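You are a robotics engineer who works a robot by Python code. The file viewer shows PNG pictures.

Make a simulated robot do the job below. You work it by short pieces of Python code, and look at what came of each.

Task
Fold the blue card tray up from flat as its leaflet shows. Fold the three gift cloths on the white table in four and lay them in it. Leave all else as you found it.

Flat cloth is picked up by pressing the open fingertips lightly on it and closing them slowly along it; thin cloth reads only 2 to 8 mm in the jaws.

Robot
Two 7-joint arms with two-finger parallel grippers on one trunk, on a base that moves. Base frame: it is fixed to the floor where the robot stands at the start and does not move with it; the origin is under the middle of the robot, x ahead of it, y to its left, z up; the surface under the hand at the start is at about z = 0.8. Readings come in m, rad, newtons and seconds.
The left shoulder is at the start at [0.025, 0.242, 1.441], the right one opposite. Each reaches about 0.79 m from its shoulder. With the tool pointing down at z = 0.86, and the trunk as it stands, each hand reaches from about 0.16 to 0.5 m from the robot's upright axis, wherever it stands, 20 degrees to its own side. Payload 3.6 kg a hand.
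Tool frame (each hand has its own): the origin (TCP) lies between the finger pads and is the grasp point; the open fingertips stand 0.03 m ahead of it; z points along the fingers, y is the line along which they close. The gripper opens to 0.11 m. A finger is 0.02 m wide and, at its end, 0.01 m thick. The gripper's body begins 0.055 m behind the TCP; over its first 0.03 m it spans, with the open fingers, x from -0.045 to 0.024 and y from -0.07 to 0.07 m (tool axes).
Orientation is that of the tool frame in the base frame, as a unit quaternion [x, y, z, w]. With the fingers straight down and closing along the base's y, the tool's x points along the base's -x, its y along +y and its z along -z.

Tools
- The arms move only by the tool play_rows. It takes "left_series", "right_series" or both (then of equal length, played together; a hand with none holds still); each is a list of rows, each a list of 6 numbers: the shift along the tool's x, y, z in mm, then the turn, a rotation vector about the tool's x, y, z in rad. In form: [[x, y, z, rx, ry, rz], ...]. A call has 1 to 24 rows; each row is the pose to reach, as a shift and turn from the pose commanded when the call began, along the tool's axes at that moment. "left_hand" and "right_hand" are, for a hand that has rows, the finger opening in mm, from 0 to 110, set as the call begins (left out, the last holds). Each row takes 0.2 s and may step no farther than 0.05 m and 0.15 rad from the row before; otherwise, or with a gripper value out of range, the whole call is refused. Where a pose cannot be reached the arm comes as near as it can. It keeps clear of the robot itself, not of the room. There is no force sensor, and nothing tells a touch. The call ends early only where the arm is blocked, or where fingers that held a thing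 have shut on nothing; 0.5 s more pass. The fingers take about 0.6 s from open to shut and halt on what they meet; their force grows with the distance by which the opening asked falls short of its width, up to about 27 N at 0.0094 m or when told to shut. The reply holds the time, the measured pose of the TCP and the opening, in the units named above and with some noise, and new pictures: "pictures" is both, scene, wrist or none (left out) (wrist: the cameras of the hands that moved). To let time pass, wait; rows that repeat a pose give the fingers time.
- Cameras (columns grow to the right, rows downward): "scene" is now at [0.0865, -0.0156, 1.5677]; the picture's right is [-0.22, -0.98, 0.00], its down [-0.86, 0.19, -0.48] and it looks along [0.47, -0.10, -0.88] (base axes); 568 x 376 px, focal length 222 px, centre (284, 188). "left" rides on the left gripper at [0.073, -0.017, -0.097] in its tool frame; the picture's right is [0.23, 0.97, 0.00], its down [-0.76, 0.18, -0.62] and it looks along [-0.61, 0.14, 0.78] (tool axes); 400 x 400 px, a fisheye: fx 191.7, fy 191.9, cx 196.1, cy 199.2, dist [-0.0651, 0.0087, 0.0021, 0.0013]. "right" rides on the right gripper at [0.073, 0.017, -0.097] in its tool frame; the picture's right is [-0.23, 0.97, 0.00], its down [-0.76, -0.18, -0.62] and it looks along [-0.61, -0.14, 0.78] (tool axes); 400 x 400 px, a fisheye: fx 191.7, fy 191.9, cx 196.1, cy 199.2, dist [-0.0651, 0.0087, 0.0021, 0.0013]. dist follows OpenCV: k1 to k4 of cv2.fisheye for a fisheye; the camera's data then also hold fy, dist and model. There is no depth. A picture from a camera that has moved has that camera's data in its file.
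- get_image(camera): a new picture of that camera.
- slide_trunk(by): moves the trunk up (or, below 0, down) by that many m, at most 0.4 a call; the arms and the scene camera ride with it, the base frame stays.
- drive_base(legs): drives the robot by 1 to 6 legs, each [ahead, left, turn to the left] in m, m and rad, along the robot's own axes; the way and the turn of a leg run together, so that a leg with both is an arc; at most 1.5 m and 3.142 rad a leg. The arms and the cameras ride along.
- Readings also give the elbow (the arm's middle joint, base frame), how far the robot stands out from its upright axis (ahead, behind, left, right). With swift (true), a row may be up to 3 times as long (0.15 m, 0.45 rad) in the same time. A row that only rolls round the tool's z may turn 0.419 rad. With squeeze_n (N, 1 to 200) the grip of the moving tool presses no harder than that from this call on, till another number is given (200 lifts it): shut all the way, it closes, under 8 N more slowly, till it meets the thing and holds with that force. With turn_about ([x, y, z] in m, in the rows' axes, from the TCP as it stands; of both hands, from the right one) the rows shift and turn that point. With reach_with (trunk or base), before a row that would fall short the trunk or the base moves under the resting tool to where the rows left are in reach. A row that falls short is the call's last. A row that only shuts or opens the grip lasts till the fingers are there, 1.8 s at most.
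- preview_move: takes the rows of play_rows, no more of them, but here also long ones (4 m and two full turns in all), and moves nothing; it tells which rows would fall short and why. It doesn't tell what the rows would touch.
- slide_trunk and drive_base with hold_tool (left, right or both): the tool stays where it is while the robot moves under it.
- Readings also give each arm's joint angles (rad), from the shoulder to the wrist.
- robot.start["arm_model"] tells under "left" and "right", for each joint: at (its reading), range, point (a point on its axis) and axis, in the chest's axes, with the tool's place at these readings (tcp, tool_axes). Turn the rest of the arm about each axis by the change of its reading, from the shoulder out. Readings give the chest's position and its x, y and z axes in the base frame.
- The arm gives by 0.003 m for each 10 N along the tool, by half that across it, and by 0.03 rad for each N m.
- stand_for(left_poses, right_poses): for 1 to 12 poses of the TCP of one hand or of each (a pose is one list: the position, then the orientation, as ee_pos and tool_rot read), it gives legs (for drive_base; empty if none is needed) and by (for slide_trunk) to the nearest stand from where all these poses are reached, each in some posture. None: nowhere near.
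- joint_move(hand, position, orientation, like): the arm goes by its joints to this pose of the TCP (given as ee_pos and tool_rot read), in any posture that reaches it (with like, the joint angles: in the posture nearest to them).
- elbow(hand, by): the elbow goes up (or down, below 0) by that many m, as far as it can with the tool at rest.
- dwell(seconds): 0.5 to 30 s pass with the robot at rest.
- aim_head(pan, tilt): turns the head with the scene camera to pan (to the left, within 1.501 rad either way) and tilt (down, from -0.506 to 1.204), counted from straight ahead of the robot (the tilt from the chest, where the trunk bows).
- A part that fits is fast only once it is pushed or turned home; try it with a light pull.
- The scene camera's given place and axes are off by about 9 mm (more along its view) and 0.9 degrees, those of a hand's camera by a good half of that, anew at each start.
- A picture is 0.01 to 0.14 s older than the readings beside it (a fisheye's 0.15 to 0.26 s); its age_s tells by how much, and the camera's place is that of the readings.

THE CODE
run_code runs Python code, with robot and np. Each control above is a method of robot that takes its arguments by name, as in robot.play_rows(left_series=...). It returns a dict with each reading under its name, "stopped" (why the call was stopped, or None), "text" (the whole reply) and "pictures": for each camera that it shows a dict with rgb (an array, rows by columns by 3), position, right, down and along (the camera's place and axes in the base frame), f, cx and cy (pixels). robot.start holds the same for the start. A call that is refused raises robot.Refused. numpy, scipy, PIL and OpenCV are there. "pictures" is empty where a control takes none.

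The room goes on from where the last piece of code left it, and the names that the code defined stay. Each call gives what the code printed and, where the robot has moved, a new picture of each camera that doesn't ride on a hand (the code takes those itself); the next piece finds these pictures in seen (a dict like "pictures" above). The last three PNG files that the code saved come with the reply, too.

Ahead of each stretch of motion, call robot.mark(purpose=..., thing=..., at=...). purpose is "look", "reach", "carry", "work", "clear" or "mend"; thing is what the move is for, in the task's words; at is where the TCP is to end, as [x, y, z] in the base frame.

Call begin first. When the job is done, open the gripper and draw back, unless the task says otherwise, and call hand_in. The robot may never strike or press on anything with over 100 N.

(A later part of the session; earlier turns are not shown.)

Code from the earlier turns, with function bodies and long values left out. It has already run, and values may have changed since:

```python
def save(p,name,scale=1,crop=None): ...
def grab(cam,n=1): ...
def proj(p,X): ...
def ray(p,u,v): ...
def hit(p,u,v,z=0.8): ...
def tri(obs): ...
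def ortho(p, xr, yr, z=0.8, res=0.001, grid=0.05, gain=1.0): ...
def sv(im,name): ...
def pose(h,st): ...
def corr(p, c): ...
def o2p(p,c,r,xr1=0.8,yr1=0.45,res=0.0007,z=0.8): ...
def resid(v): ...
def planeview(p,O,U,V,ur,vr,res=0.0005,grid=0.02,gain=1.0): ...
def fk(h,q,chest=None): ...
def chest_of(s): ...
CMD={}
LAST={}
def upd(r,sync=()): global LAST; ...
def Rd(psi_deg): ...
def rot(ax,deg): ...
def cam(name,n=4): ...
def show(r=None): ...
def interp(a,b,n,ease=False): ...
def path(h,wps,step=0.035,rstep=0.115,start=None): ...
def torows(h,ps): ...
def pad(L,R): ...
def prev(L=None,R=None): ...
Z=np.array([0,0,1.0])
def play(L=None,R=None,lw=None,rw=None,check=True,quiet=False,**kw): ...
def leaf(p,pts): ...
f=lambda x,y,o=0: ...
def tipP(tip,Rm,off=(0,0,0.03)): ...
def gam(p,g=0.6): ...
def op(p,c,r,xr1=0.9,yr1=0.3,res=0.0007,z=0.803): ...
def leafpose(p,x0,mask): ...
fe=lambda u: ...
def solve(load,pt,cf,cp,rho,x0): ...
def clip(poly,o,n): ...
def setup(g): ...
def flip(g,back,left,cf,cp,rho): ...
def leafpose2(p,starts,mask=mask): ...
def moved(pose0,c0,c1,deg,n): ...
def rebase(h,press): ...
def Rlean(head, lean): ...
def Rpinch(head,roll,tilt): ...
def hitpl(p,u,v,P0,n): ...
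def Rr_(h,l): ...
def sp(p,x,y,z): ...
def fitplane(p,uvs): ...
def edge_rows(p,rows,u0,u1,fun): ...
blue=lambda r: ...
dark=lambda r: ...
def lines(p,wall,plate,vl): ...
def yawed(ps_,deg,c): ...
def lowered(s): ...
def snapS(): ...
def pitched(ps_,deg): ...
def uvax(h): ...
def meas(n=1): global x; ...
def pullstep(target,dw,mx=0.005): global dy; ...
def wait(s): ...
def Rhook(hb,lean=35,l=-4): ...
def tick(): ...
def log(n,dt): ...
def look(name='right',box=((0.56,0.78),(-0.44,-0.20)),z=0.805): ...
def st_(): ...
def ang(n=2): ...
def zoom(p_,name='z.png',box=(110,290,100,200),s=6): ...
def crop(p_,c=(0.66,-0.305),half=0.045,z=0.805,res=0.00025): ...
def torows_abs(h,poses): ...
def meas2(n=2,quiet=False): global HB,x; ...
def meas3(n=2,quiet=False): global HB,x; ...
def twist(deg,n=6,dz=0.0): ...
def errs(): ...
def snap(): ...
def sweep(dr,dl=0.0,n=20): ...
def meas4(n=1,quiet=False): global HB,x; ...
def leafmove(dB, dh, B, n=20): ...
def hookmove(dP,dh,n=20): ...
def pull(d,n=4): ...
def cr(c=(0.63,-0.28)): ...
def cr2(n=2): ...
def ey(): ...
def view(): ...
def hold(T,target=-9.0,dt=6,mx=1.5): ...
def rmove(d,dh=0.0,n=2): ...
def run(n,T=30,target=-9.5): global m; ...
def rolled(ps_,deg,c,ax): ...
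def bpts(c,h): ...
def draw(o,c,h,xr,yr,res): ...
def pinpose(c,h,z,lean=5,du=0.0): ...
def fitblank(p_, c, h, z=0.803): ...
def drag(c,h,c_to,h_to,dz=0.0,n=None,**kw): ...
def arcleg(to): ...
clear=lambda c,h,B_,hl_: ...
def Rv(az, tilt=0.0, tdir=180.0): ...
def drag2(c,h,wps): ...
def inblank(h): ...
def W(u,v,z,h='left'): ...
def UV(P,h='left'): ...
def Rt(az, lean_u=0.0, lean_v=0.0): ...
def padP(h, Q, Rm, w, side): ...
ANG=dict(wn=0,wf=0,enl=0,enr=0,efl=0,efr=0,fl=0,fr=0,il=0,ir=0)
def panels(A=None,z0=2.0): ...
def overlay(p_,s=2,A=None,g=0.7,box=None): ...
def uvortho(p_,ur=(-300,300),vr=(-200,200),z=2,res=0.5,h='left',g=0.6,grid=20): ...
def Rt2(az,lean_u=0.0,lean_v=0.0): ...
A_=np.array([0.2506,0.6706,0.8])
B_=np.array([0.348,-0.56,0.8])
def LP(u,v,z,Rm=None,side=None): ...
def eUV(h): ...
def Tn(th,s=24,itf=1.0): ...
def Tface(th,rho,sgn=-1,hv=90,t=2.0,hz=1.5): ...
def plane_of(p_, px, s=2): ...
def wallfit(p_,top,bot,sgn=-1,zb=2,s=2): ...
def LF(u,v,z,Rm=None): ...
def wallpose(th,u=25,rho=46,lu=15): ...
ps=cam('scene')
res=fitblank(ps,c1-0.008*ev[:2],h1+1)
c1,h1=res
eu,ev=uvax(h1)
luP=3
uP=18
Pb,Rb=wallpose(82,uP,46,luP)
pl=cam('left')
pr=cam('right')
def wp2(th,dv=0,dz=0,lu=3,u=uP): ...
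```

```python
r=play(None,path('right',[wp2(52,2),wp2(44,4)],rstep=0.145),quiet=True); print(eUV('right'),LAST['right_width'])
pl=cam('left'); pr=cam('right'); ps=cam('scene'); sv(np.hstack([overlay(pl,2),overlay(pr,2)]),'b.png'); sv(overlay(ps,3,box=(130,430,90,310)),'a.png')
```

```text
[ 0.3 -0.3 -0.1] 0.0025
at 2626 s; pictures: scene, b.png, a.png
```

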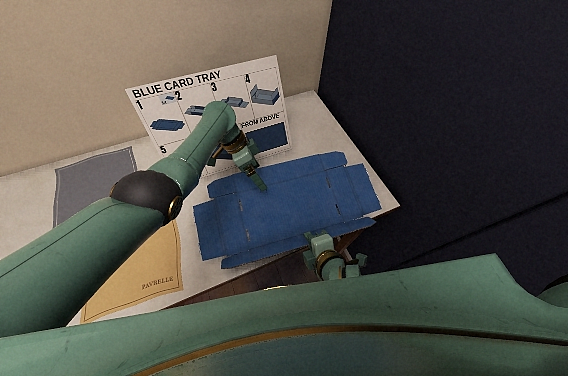

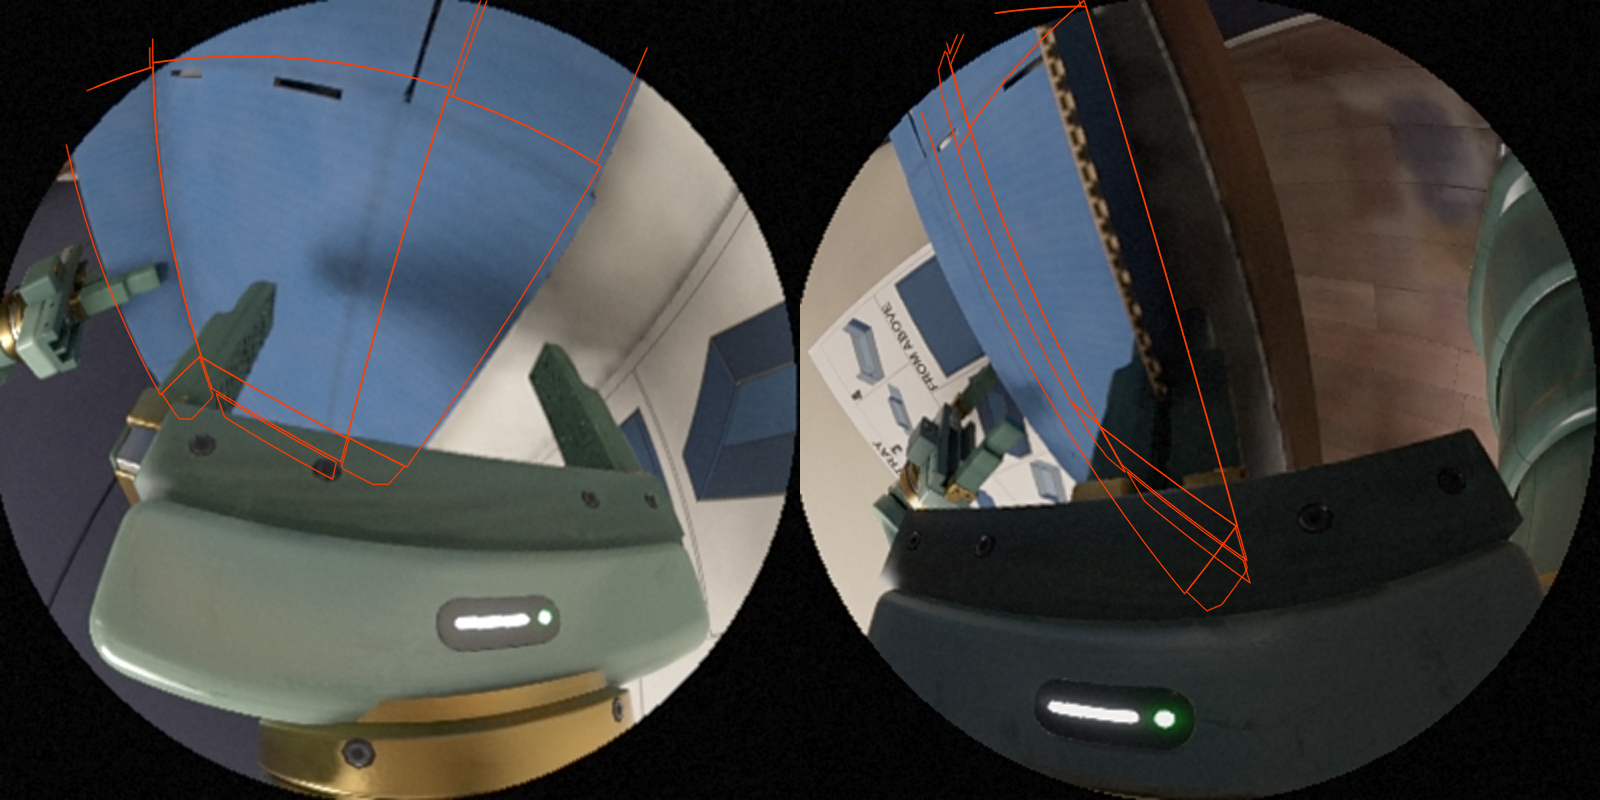

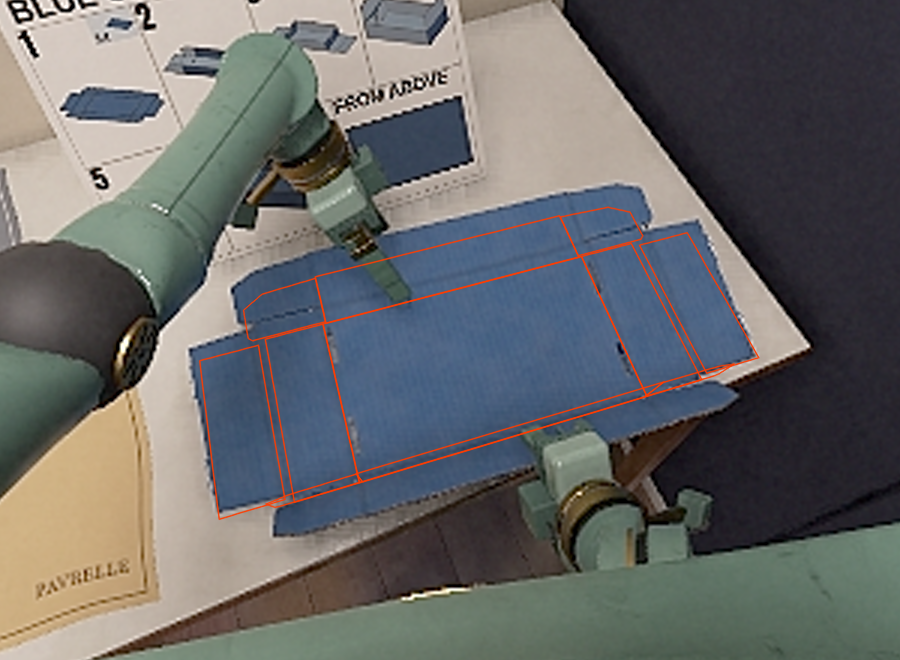

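```python
def rayUV(p_,x,y,s=2,box=(0,0)):
    d=ray(p_,(x+0.5)/s-0.5+box[0],(y+0.5)/s-0.5+box[1]); o=p_['position']-np.r_[c1,0.801]
    return np.array([o@eu,o@ev,o[2]])*1000,np.array([d@eu,d@ev,d[2]])
def at(o,d,ax,val): return np.round(o+d*(val-o[ax])/d[ax],1)
print('corner',at(*rayUV(pl,596,196),0,-144),'slit end',at(*rayUV(pl,408,101),0,-144),'slot',at(*rayUV(pl,308,89),0,-141),at(*rayUV(pl,186,73),0,-141))
o,d=rayUV(ps,480,208,3,(130,90)); o2,d2=rayUV(pl,530,300)
A2=np.array([[d[1],-d2[1]],[d[2],-d2[2]]]); t=np.linalg.solve(A2,(o2-o)[1:]); print(o+t[0]*d,o2+t[1]*d2)
print('left far tip',UV(pose('left',LAST)[0]+CMD['left'][1]@np.array([0,np.sign(CMD['left'][1][:,1]@ev)*0.055,0.03])))
```

```text
corner [-144.   142.2   47.9] slit end [-144.    85.2   35.7] slot [-141.    51.6   36.9] [-141.   -35.1   17.2]
[ 42.4075 138.669   65.1809] [-114.9671  138.669    65.1809]
left far tip [-61.1 164.4  25.8]
at 2626 s; pictures: none, as the robot has not moved
```

```python
RL=Rt2(90,-20,22)
Lp=path('left',[(LF(-62,152,10),RL,1),(LF(-62,127,10),RL,2)])
robot.mark(purpose='reach',thing='blue card tray, far long wall',at=list(Lp[-1][0]))
r=play(Lp,quiet=True); print(eUV('left'),LAST['left_width'])
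r=play(None,path('right',[wp2(52,4),wp2(60,4),wp2(68,4)],rstep=0.145),quiet=True); print(eUV('left'),eUV('right'),LAST['right_width'])
pl=cam('left'); pr=cam('right'); sv(np.hstack([overlay(pl,2),overlay(pr,2)]),'b.png')
```

```text
[ 0.4 -0.5 -0.3] 0.11
[-0.2  0.9  0.3] [ 0.1 -1.3  0.3] 0.0025
at 2628 s; pictures: scene, b.png
```

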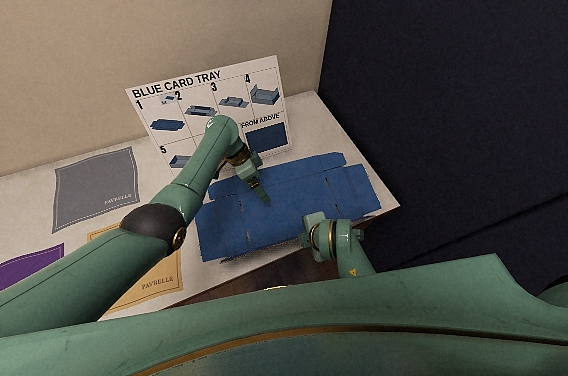

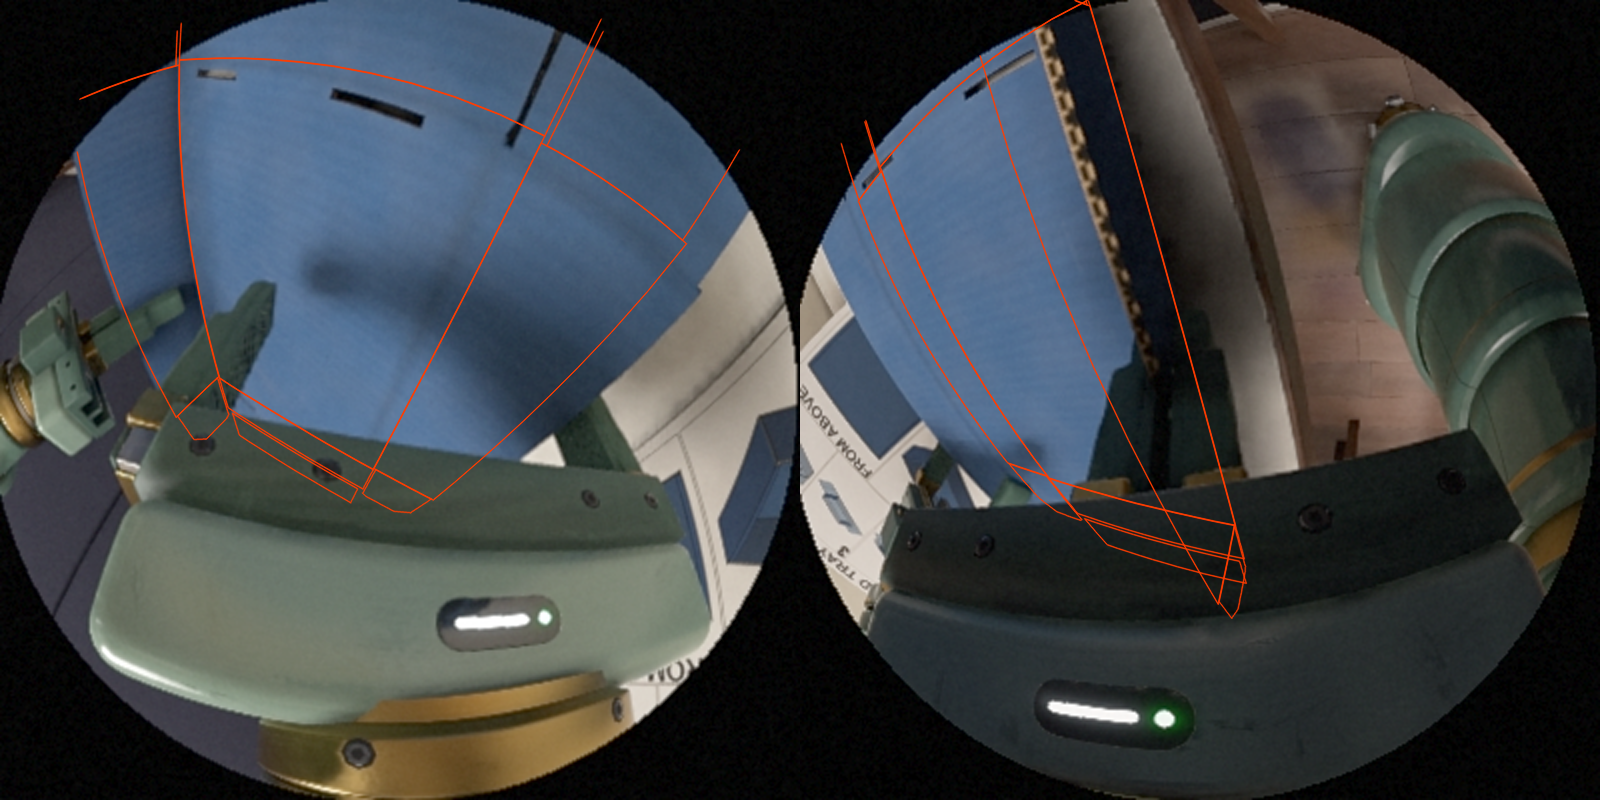

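```python
c1=c1+0.004*ev[:2]
Pw,Rw=wallpose(68,uP,112,luP)
RR=Rt2(-90,20,-3); Ppin=tipP(W(8,0,5.6,'right'),RR)
Rp=path('right',[(Pw,Rw,2),(tipP(W(14,-55,78,'right'),Rt2(-90,10,-12)),Rt2(-90,10,-12)),(Ppin+np.array([0,0,0.035]),RR),(Ppin+np.array([0,0,0.014]),RR,1),(Ppin+np.array([0,0,0.004]),RR,1),(Ppin-np.array([0,0,0.007]),RR,2)])
robot.mark(purpose='work',thing='blue card tray, far long wall',at=list(Ppin))
r=play(None,Rp,rw=20,squeeze_n=200,quiet=True); print(eUV('left'),eUV('right'),LAST['left_width'])
ANG['wf']=35
pl=cam('left'); pr=cam('right'); sv(np.hstack([overlay(pl,2),overlay(pr,2)]),'b.png')
```

```text
[ 0.1 -1.3  0.2] [-0.1  0.2  6.9] 0.11
at 2631 s; pictures: scene, b.png
```

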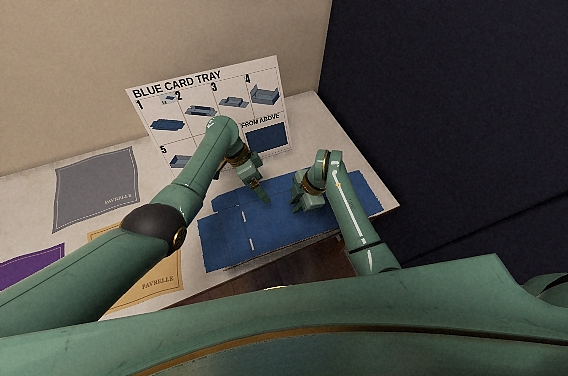

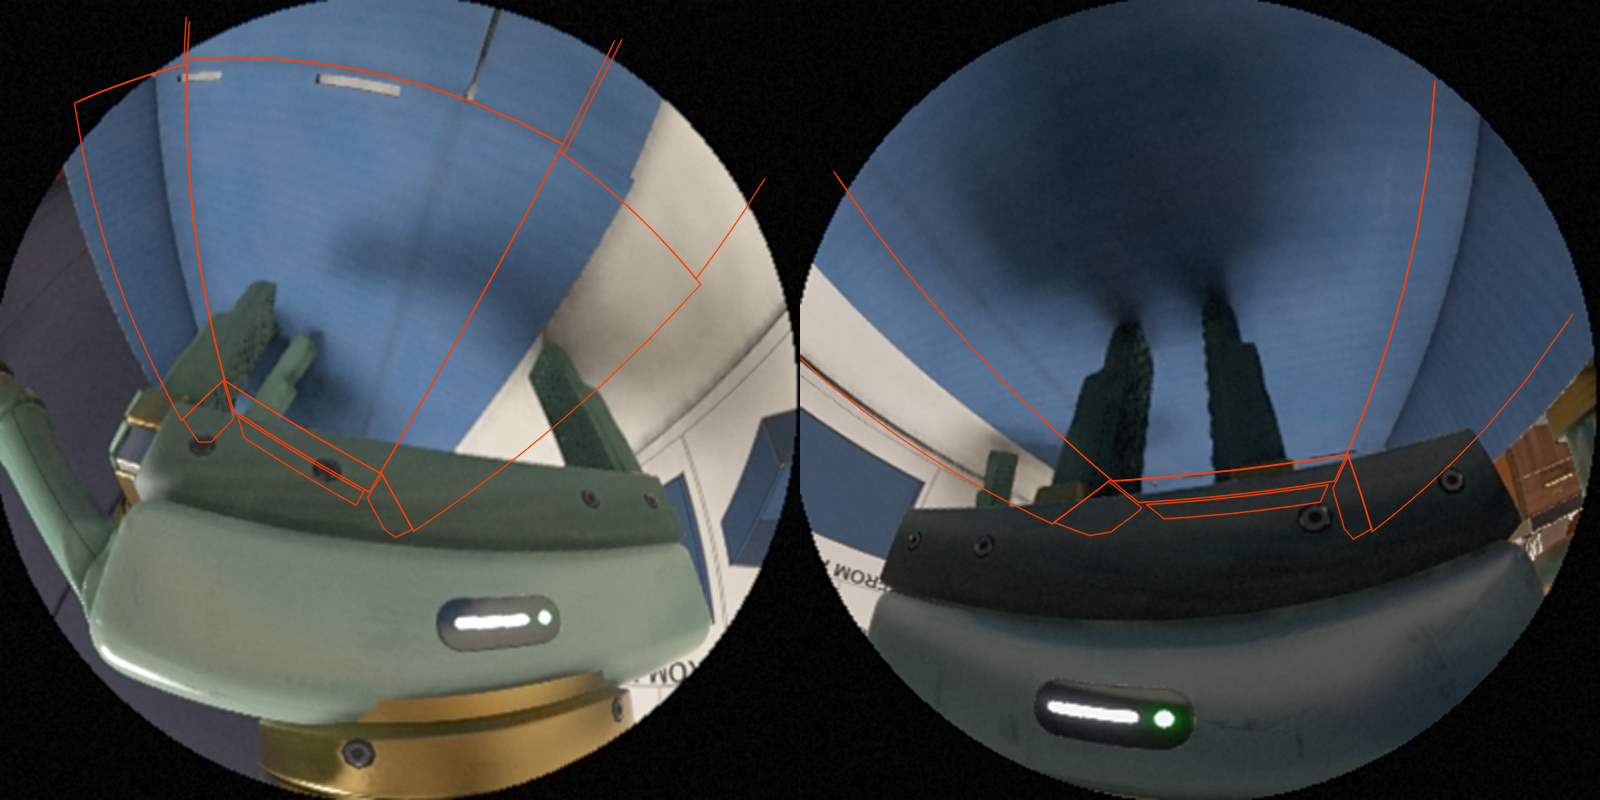

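```python
ANG['wf']=0
ps=cam('scene'); res=fitblank(ps,c1-0.018*ev[:2],h1+1); print(res,UV(np.r_[res[0],0.8]))
c1,h1=res; eu,ev=uvax(h1); ANG['wn']=76
sv(np.hstack([overlay(pl,2),overlay(pr,2)]),'b.png'); sv(overlay(ps,3,box=(130,430,90,310)),'a.png')
for t in (0.6,0.7,0.8,0.9): print(UV(A_+t*(B_-A_)))
print(UV([0.670,-0.315,0.8]),UV([0.641,0.096,0.8]), UV(pose('right',LAST)[0]+0.03*RR[:,2],'right'))
for u in (-10,10):
  for lu in (0,-8):
    Rp=path('right',[(CMD['right'][0]+np.array([0,0,0.08]),Rt2(-90,12,-6)),wallpose(76,u,112,lu),wallpose(76,u,46,lu),wp2(60,12,0,lu,u),wp2(38,22,0,lu,u)])
    print(u,lu,len(Rp),prev(None,Rp)[:160])
```

```text
(array([ 0.4238, -0.2284]), np.float64(1.1299169985929909)) [  2.2 -22.9   0. ]
[-162.8 -111.6    0. ]
[ -39.6 -104.3    0. ]
[ 83.6 -97.    0. ]
[206.9 -89.6   0. ]
[ 91.5 244.4   0. ] [-320.   223.6    0. ] [ 6.7 22.8  5.5]
-10 0 16 every row is in reach
-10 -8 16 every row is in reach
10 0 16 every row is in reach
10 -8 16 every row is in reach
at 2631 s; pictures: scene, b.png, a.png
```

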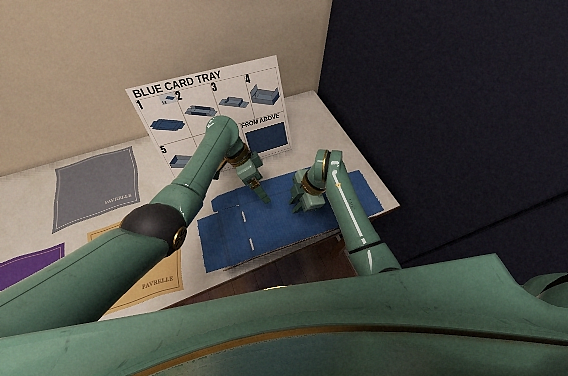

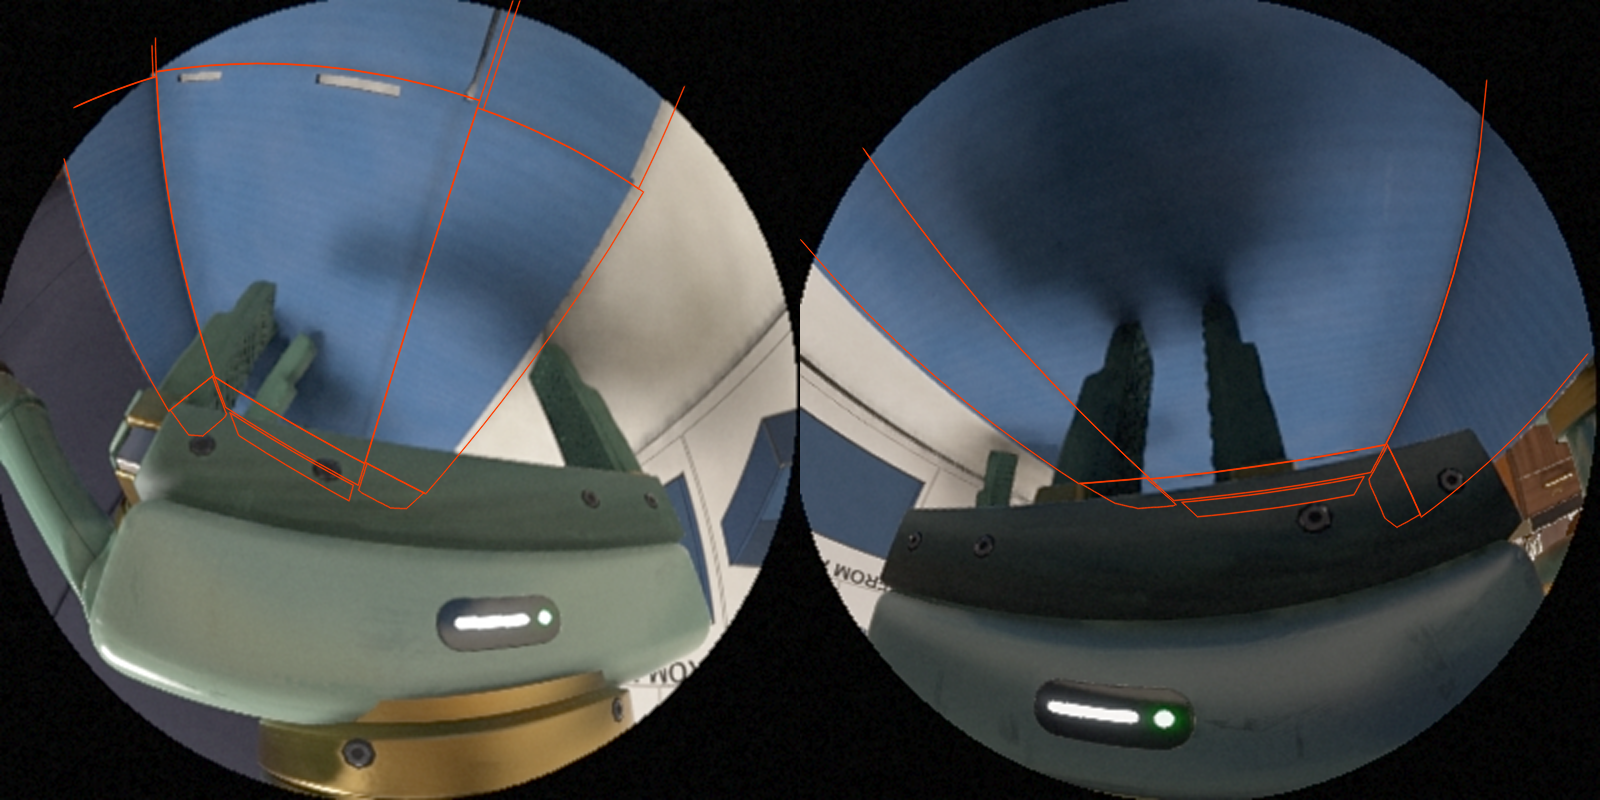

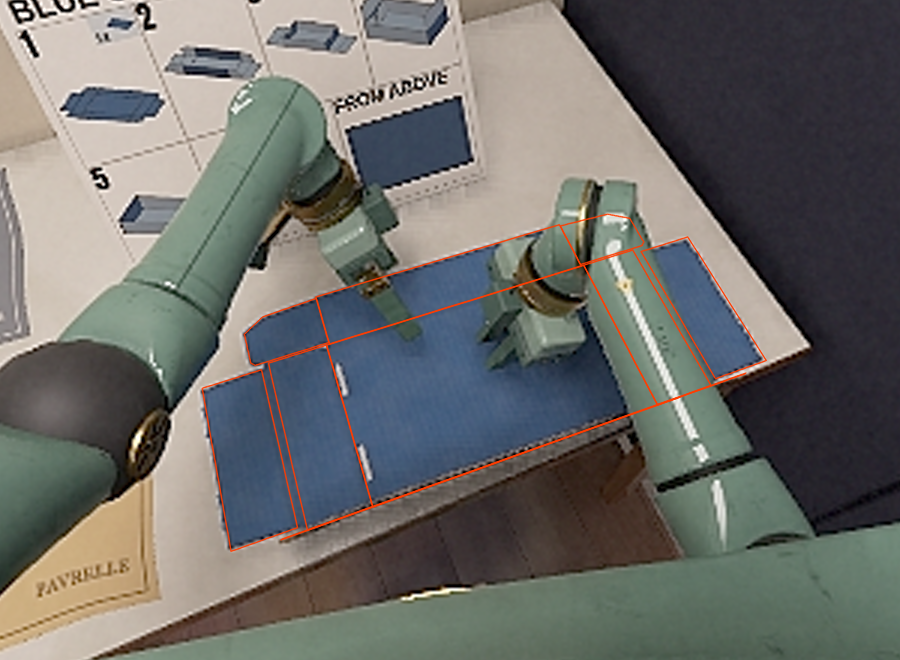

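```python
ANG['wn']=73; uP=-10; luP=0
Rp=path('right',[(CMD['right'][0]+np.array([0,0,0.03]),None,1),(CMD['right'][0]+np.array([0,0,0.085])-0.02*ev,Rt2(-90,12,-8)),wallpose(73,uP,116,luP),wallpose(73,uP,46,luP)])
RL=Rt2(90,-8,8)
Lp=path('left',[(LF(-60,165,30,Rt2(90,-16,16)),Rt2(90,-16,16),4),(LF(-12,180,32),RL,8)])
print(prev(Lp,Rp))
robot.mark(purpose='mend',thing='blue card tray, near long wall',at=list(Rp[-1][0]))
r=play(Lp,Rp,rw=36,quiet=True); print(eUV('left'),eUV('right'))
pr=cam('right'); print(len(Rp)); sv(overlay(pr,2),'b.png')
```

```text
every row is in reach
[ 0.4 -0.4 -0.3] [-0.9  0.1 -0.1]
9
at 2634 s; pictures: scene, b.png
```

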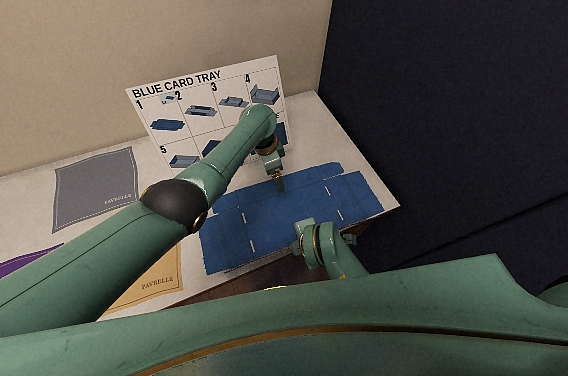

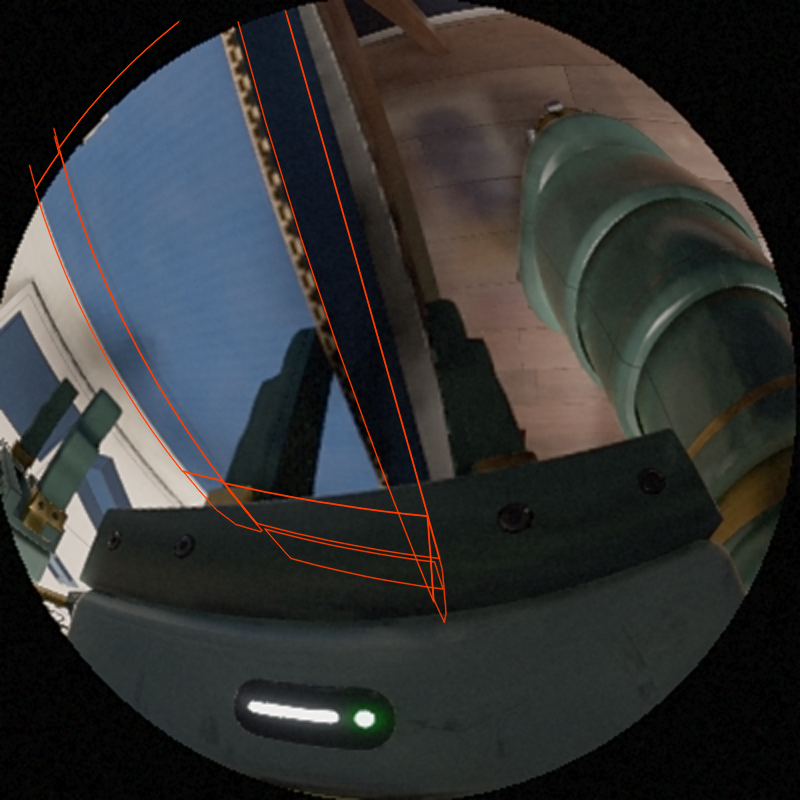

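```python
def wp2(th,dv=0,dz=0):
    P,Rm=wallpose(th,uP,46,luP); return (P+dv/1000*ev+dz/1000*Z,Rm)
robot.mark(purpose='work',thing='blue card tray, far long wall',at=list(wp2(40,20)[0]))
Rp=path('right',[wp2(74)+(3,),wp2(67,5),wp2(60,11),wp2(53,16),wp2(46,20),wp2(40,20)],rstep=0.145)
r=play(None,Rp,rw=0,quiet=True); print(eUV('right'),LAST['right_width'])
c1=c1+0.02*ev[:2]
pl=cam('left'); pr=cam('right'); ps=cam('scene'); sv(np.hstack([overlay(pl,2),overlay(pr,2)]),'b.png'); sv(overlay(ps,3,box=(130,430,90,310)),'a.png')
```

```text
[ 0.1  0.1 -0.3] 0.0022
at 2636 s; pictures: scene, b.png, a.png
```

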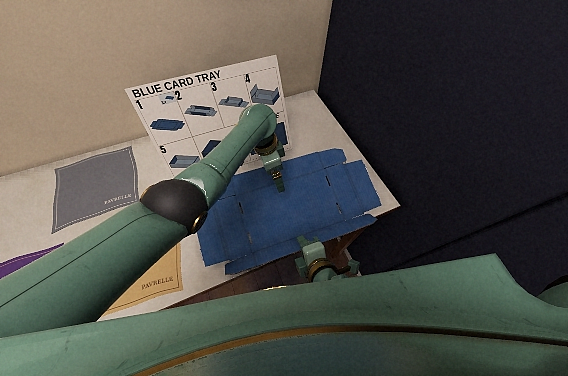

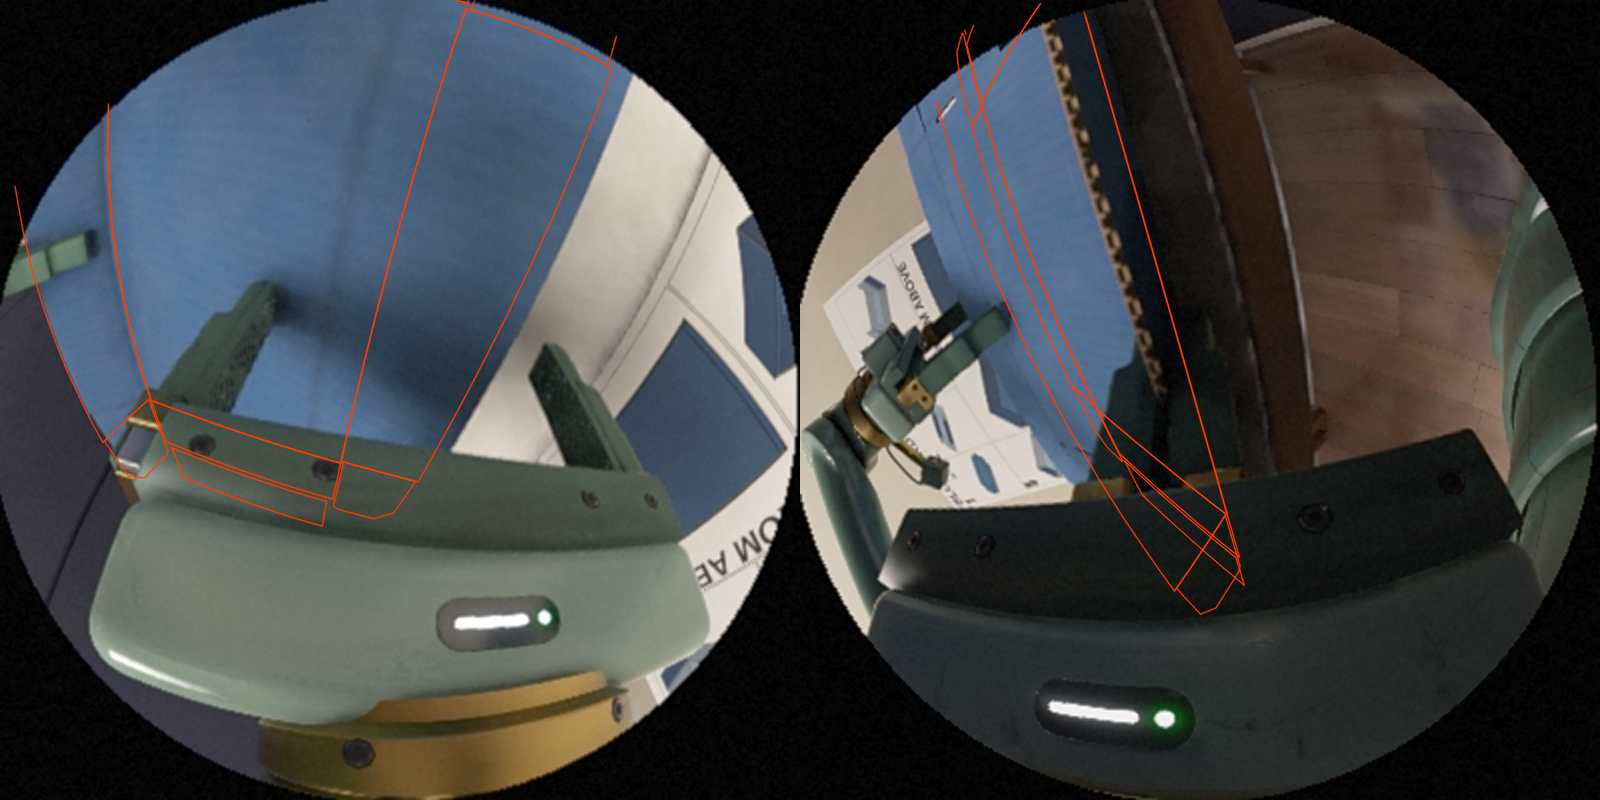

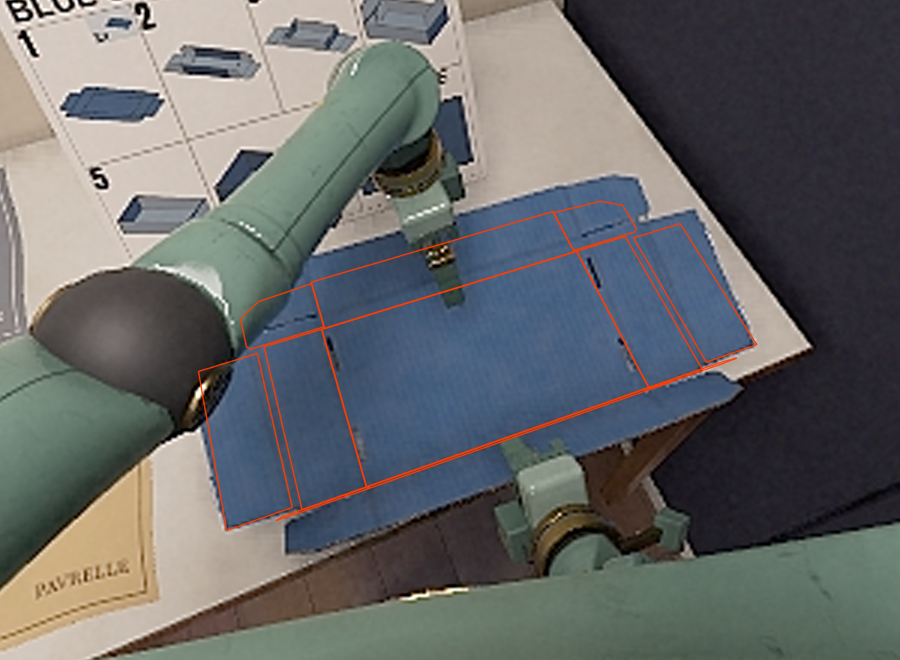

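```python
def oncircle(o,d,cv_,cz,rad):
    a=d[1]**2+d[2]**2; b=2*((o[1]-cv_)*d[1]+(o[2]-cz)*d[2]); c=(o[1]-cv_)**2+(o[2]-cz)**2-rad**2
    ts=np.roots([a,b,c]); return [np.round(o+t*d,1) for t in ts.real if t>0]
for px in ((580,190),(500,362),(630,80)): print('edge',oncircle(*rayUV(pl,*px),-90,2,234))
for px in ((340,180),(318,360)): print('crease',oncircle(*rayUV(pl,*px),-90,2,174))
o,d=rayUV(ps,520,193,3,(130,90)); o2,d2=rayUV(pl,540,275)
A2=np.array([[d[1],-d2[1]],[d[2],-d2[2]]]); t=np.linalg.solve(A2,(o2-o)[1:]); print(o+t[0]*d)
def tipsL(w=None):
    P,Rm=pose('left',LAST); w=LAST['left_width'] if w is None else w; s=np.sign(Rm[:,1]@ev)
    return UV(P+Rm@np.array([0,s*w/2,0.03])),UV(P+Rm@np.array([0,-s*w/2,0.03]))
print(tipsL())
```

```text
edge [array([-85.7, 141.8,  33.7]), array([-93.7, 107.4, 127.6])]
edge [array([-11.5, 140.7,  41. ]), array([-72.8, 108.5, 125.9])]
edge [array([-131.2,  140.5,   42.1]), array([-106.2,  108.6,  125.7])]
crease [array([ -17. ,   25.9, -127.7]), array([-70. ,  72.8,  63.5])]
crease [array([ 165.8,   34.5, -119.5]), array([-3.1, 74.2, 59.6])]
[ 83.9265 119.9974  93.0032]
(array([-11. , 159.9,  31.9]), array([-11.4,  50.9,  46.8]))
at 2636 s; pictures: none, as the robot has not moved
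```

```python
RL=Rt2(90,-5,4)
e0=None
for v in (130,126.5,123.5):
    r=play(path('left',[(LF(-11,v,33),RL,2 if v==130 else 1)]),quiet=True); e=eUV('left'); print(v,e,eUV('right'),LAST['left_width'],LAST['right_width'])
    if e[1]>0.9: break
pl=cam('left'); sv(overlay(pl,2),'b.png'); print(tipsL())
```

```text
130 [-0.1  0.5  0.3] [-0.  -1.1 -0.6] 0.11 0.0022
126.5 [0.  1.7 1.7] [ 0.1 -2.7 -0.8] 0.11 0.0022
(array([-11.2, 128.2,  34.7]), array([-10.9,  18.5,  42.3]))
at 2637 s; pictures: scene, b.png
```

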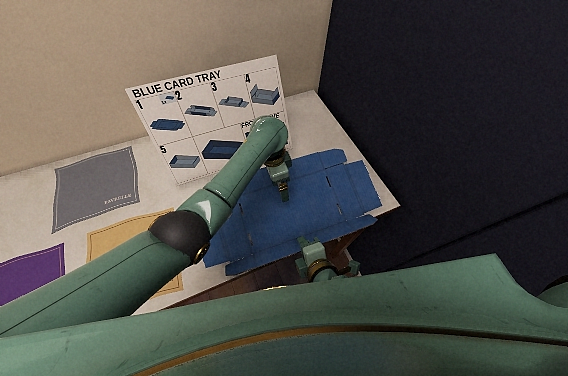

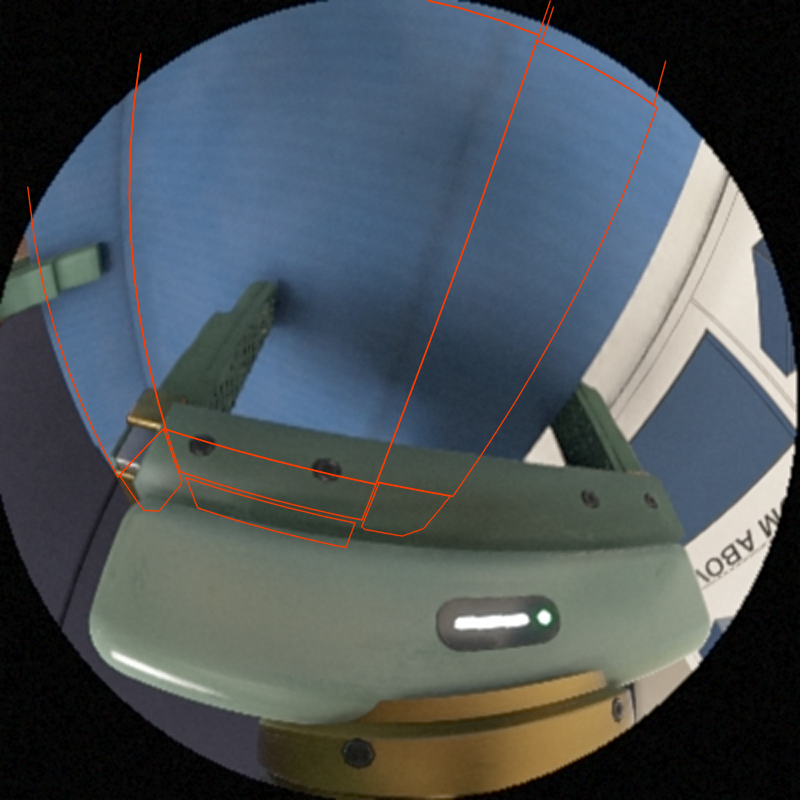

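```python
from scipy.optimize import brentq
def tip_for(phi,lam,s=38,itf=3.5):
    p_,l_=np.radians(phi),np.radians(lam); N=np.array([-90,2.]); C=N+174*np.array([np.cos(p_),np.sin(p_)])
    def T(v):
        vn=v-110*np.cos(l_); zn=N[1]+1.5+(vn-N[0])*np.tan(p_); return np.array([v,zn-110*np.sin(l_)])
    E=lambda v:T(v)+s*np.array([np.sin(l_),np.cos(l_)])
    v=brentq(lambda v:np.linalg.norm(E(v)-C)-60,C[0]+5,170); e=E(v); th=np.degrees(np.arctan2(*(e-C)[::-1]))-phi
    dN=(e-N)/np.linalg.norm(e-N); return T(v)-itf*dN,th
wps=[]
for phi,lam in ((16.5,1.2),(13,0),(9,-1),(4.5,-2),(0,-3)):
    T,th=tip_for(phi,lam); print(phi,lam,T,th); Rm=Rt2(90,-5,lam); wps.append((LF(-11,T[0],T[1],Rm),Rm,1))
Rp=path('right',[wp2(46),wp2(54),wp2(62),wp2(70),wp2(78)],rstep=0.145)
robot.mark(purpose='work',thing='blue card tray, far long wall',at=list(wps[-1][0]))
r=play(path('left',wps),Rp,quiet=True); print(eUV('left'),eUV('right'),LAST['left_width'],LAST['right_width']); RL=CMD['left'][1]
ANG['wf']=50; ANG['wn']=78
pl=cam('left'); pr=cam('right'); sv(np.hstack([overlay(pl,2),overlay(pr,2)]),'b.png')
```

```text
16.5 1.2 [128.898   33.3951] 4.00989887460511
13 0 [129.999   28.6832] 13.241149288951835
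9 -1 [129.8141  22.449 ] 23.37274629834188
4.5 -2 [127.4893  15.2645] 35.28785375885735
0 -3 [122.0175   8.5318] 48.88703537095721
[0.2 3.5 2.4] [-0.7 -5.5  0.3] 0.1101 0.0023
at 2639 s; pictures: scene, b.png
```

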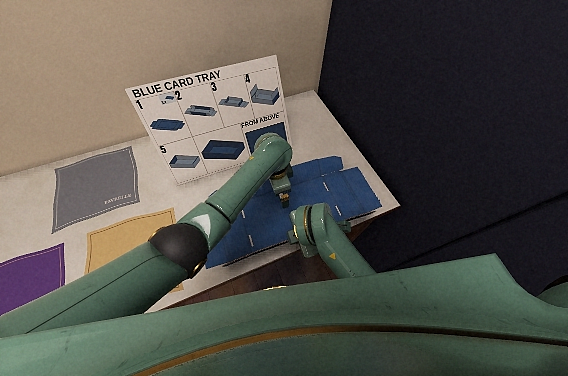

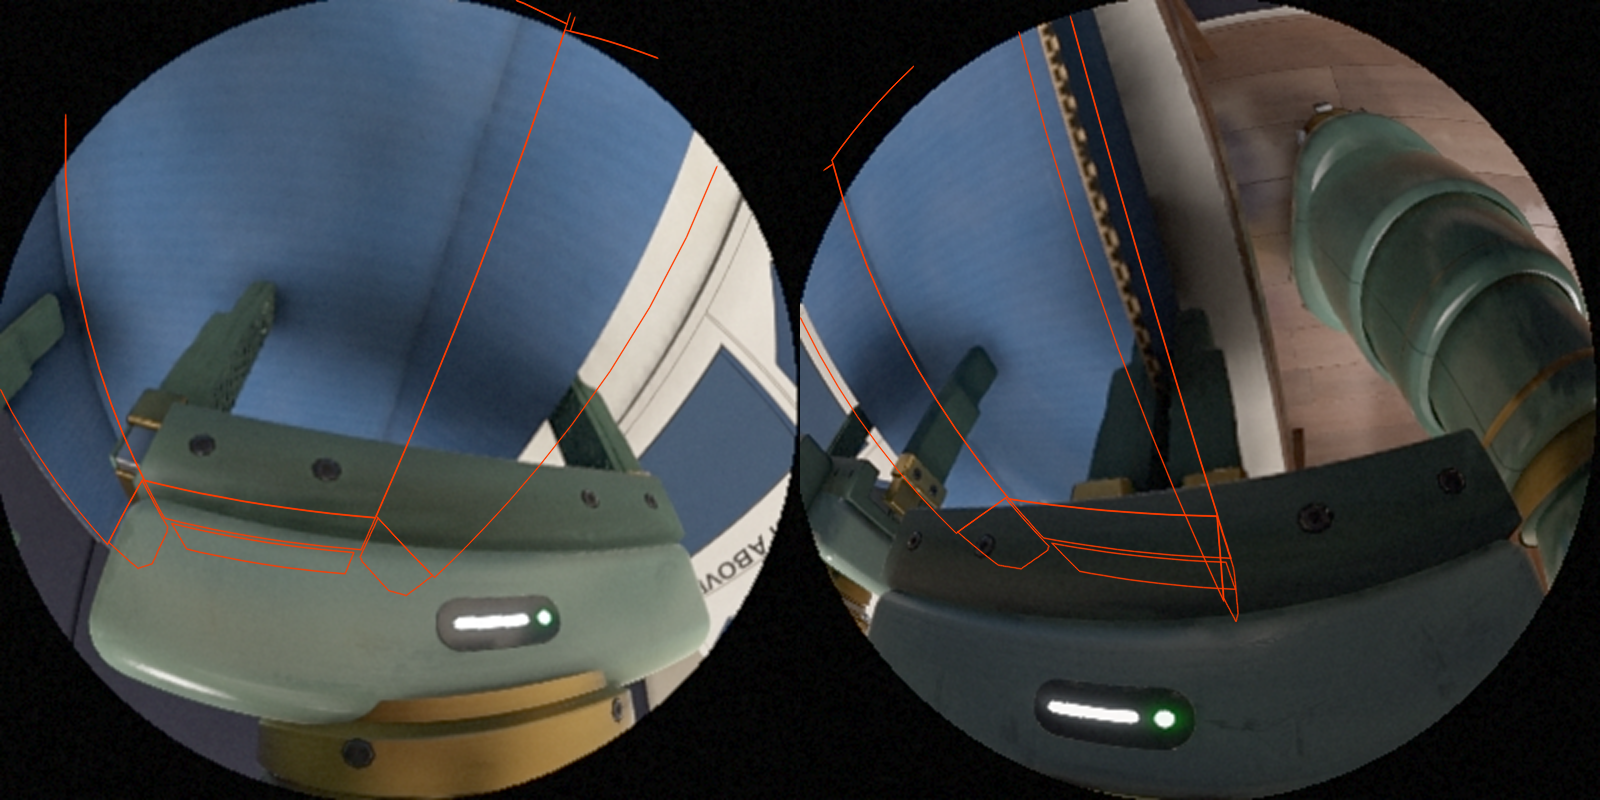

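```python
wL=40
RL=Rt2(90,-5,0)
Lp=path('left',[(LF(-11,88,17),RL,1),(LF(-11,88,24),RL,1),(LF(-11,88,30),RL,1)])
robot.mark(purpose='work',thing='blue card tray, far long wall',at=list(LF(-11,50,35)))
r=play(Lp,lw=wL,quiet=True); print(eUV('left'),eUV('right'),LAST['left_width'],LAST['right_width'])
ANG['wf']=86
pl=cam('left'); pr=cam('right'); sv(np.hstack([overlay(pl,2),overlay(pr,2)]),'b.png')
wps=[]
for th,rho,lam in ((98,42,4),(112,45,8),(126,46,12),(140,46,14)):
    T=Tface(th,rho,1,83); Rm=Rt2(90,-5,lam); wps.append((LF(-11,T[0],T[1],Rm),Rm,1))
print(prev(path('left',wps)))
```

```text
[0.1 0.7 0.5] [-0.7 -1.6 -0.1] 0.0405 0.0023
every row is in reach
at 2640 s; pictures: scene, b.png
```

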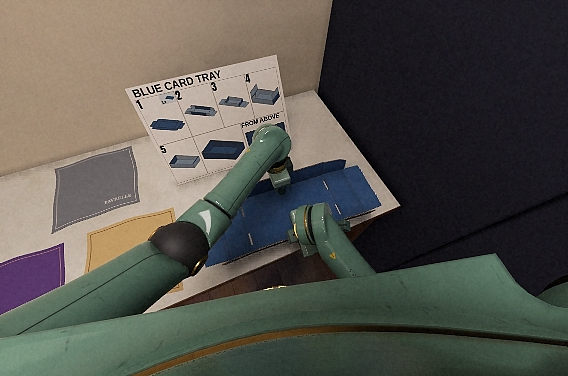

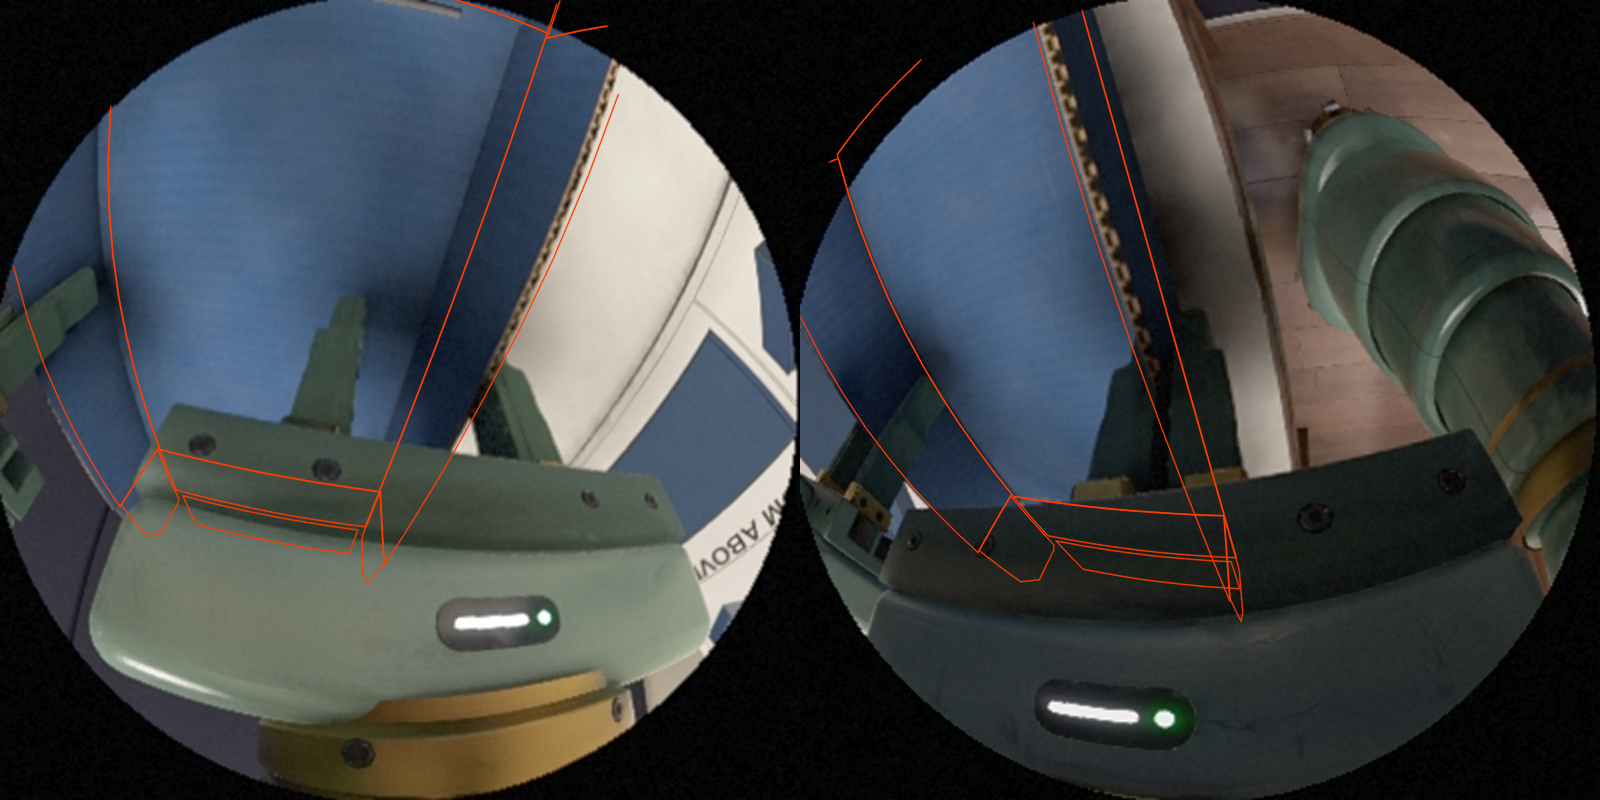

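```python
wps=[]
for th,rho,lam in ((98,40,4),(112,44,8),(126,46,12),(141,46,14)):
    T=Tface(th,rho,1,81.5); Rm=Rt2(90,-5,lam); wps.append((LF(-11,T[0],T[1],Rm),Rm,1))
r=play(path('left',wps),quiet=True); print(eUV('left'),eUV('right'),LAST['left_width'])
RL=CMD['left'][1]; th=141
while eUV('left')[2]<2.5 and th<152:
    th+=4; T=Tface(th,46,1,81.5); r=play(path('left',[(LF(-11,T[0],T[1]),RL,1)]),quiet=True,check=False); print(th,eUV('left'),eUV('right'),LAST['left_width'])
ANG['wf']=138
pl=cam('left'); pr=cam('right'); sv(np.hstack([overlay(pl,2),overlay(pr,2)]),'a.png')
wait(8); print(eUV('left'),eUV('right'))
wps=[]
for th,rho,lam in ((124,47,12),(104,49,7),(84,54,2),(70,72,0)):
    T=Tface(th,rho,1,82.5); Rm=Rt2(90,-5,lam); wps.append((LF(-11,T[0],T[1],Rm),Rm,1))
robot.mark(purpose='clear',thing='blue card tray, far long wall',at=list(wps[-1][0]))
r=play(path('left',wps),quiet=True); print(eUV('left'),eUV('right'),LAST['left_width']); RL=CMD['left'][1]
ANG['wf']=85
pl=cam('left'); pr=cam('right'); sv(np.hstack([overlay(pl,2),overlay(pr,2)]),'b.png')
```

```text
[0.3 1.  1.3] [-0.8 -2.6 -0.1] 0.0408
145 [0.2 1.8 2.7] [-0.8 -2.6 -0.1] 0.0405
[0.2 1.5 2.3] [-0.8 -2.6 -0.2]
[0.3 0.1 0.3] [0.  0.3 0.1] 0.0396
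at 2651 s; pictures: scene, a.png, b.png
```

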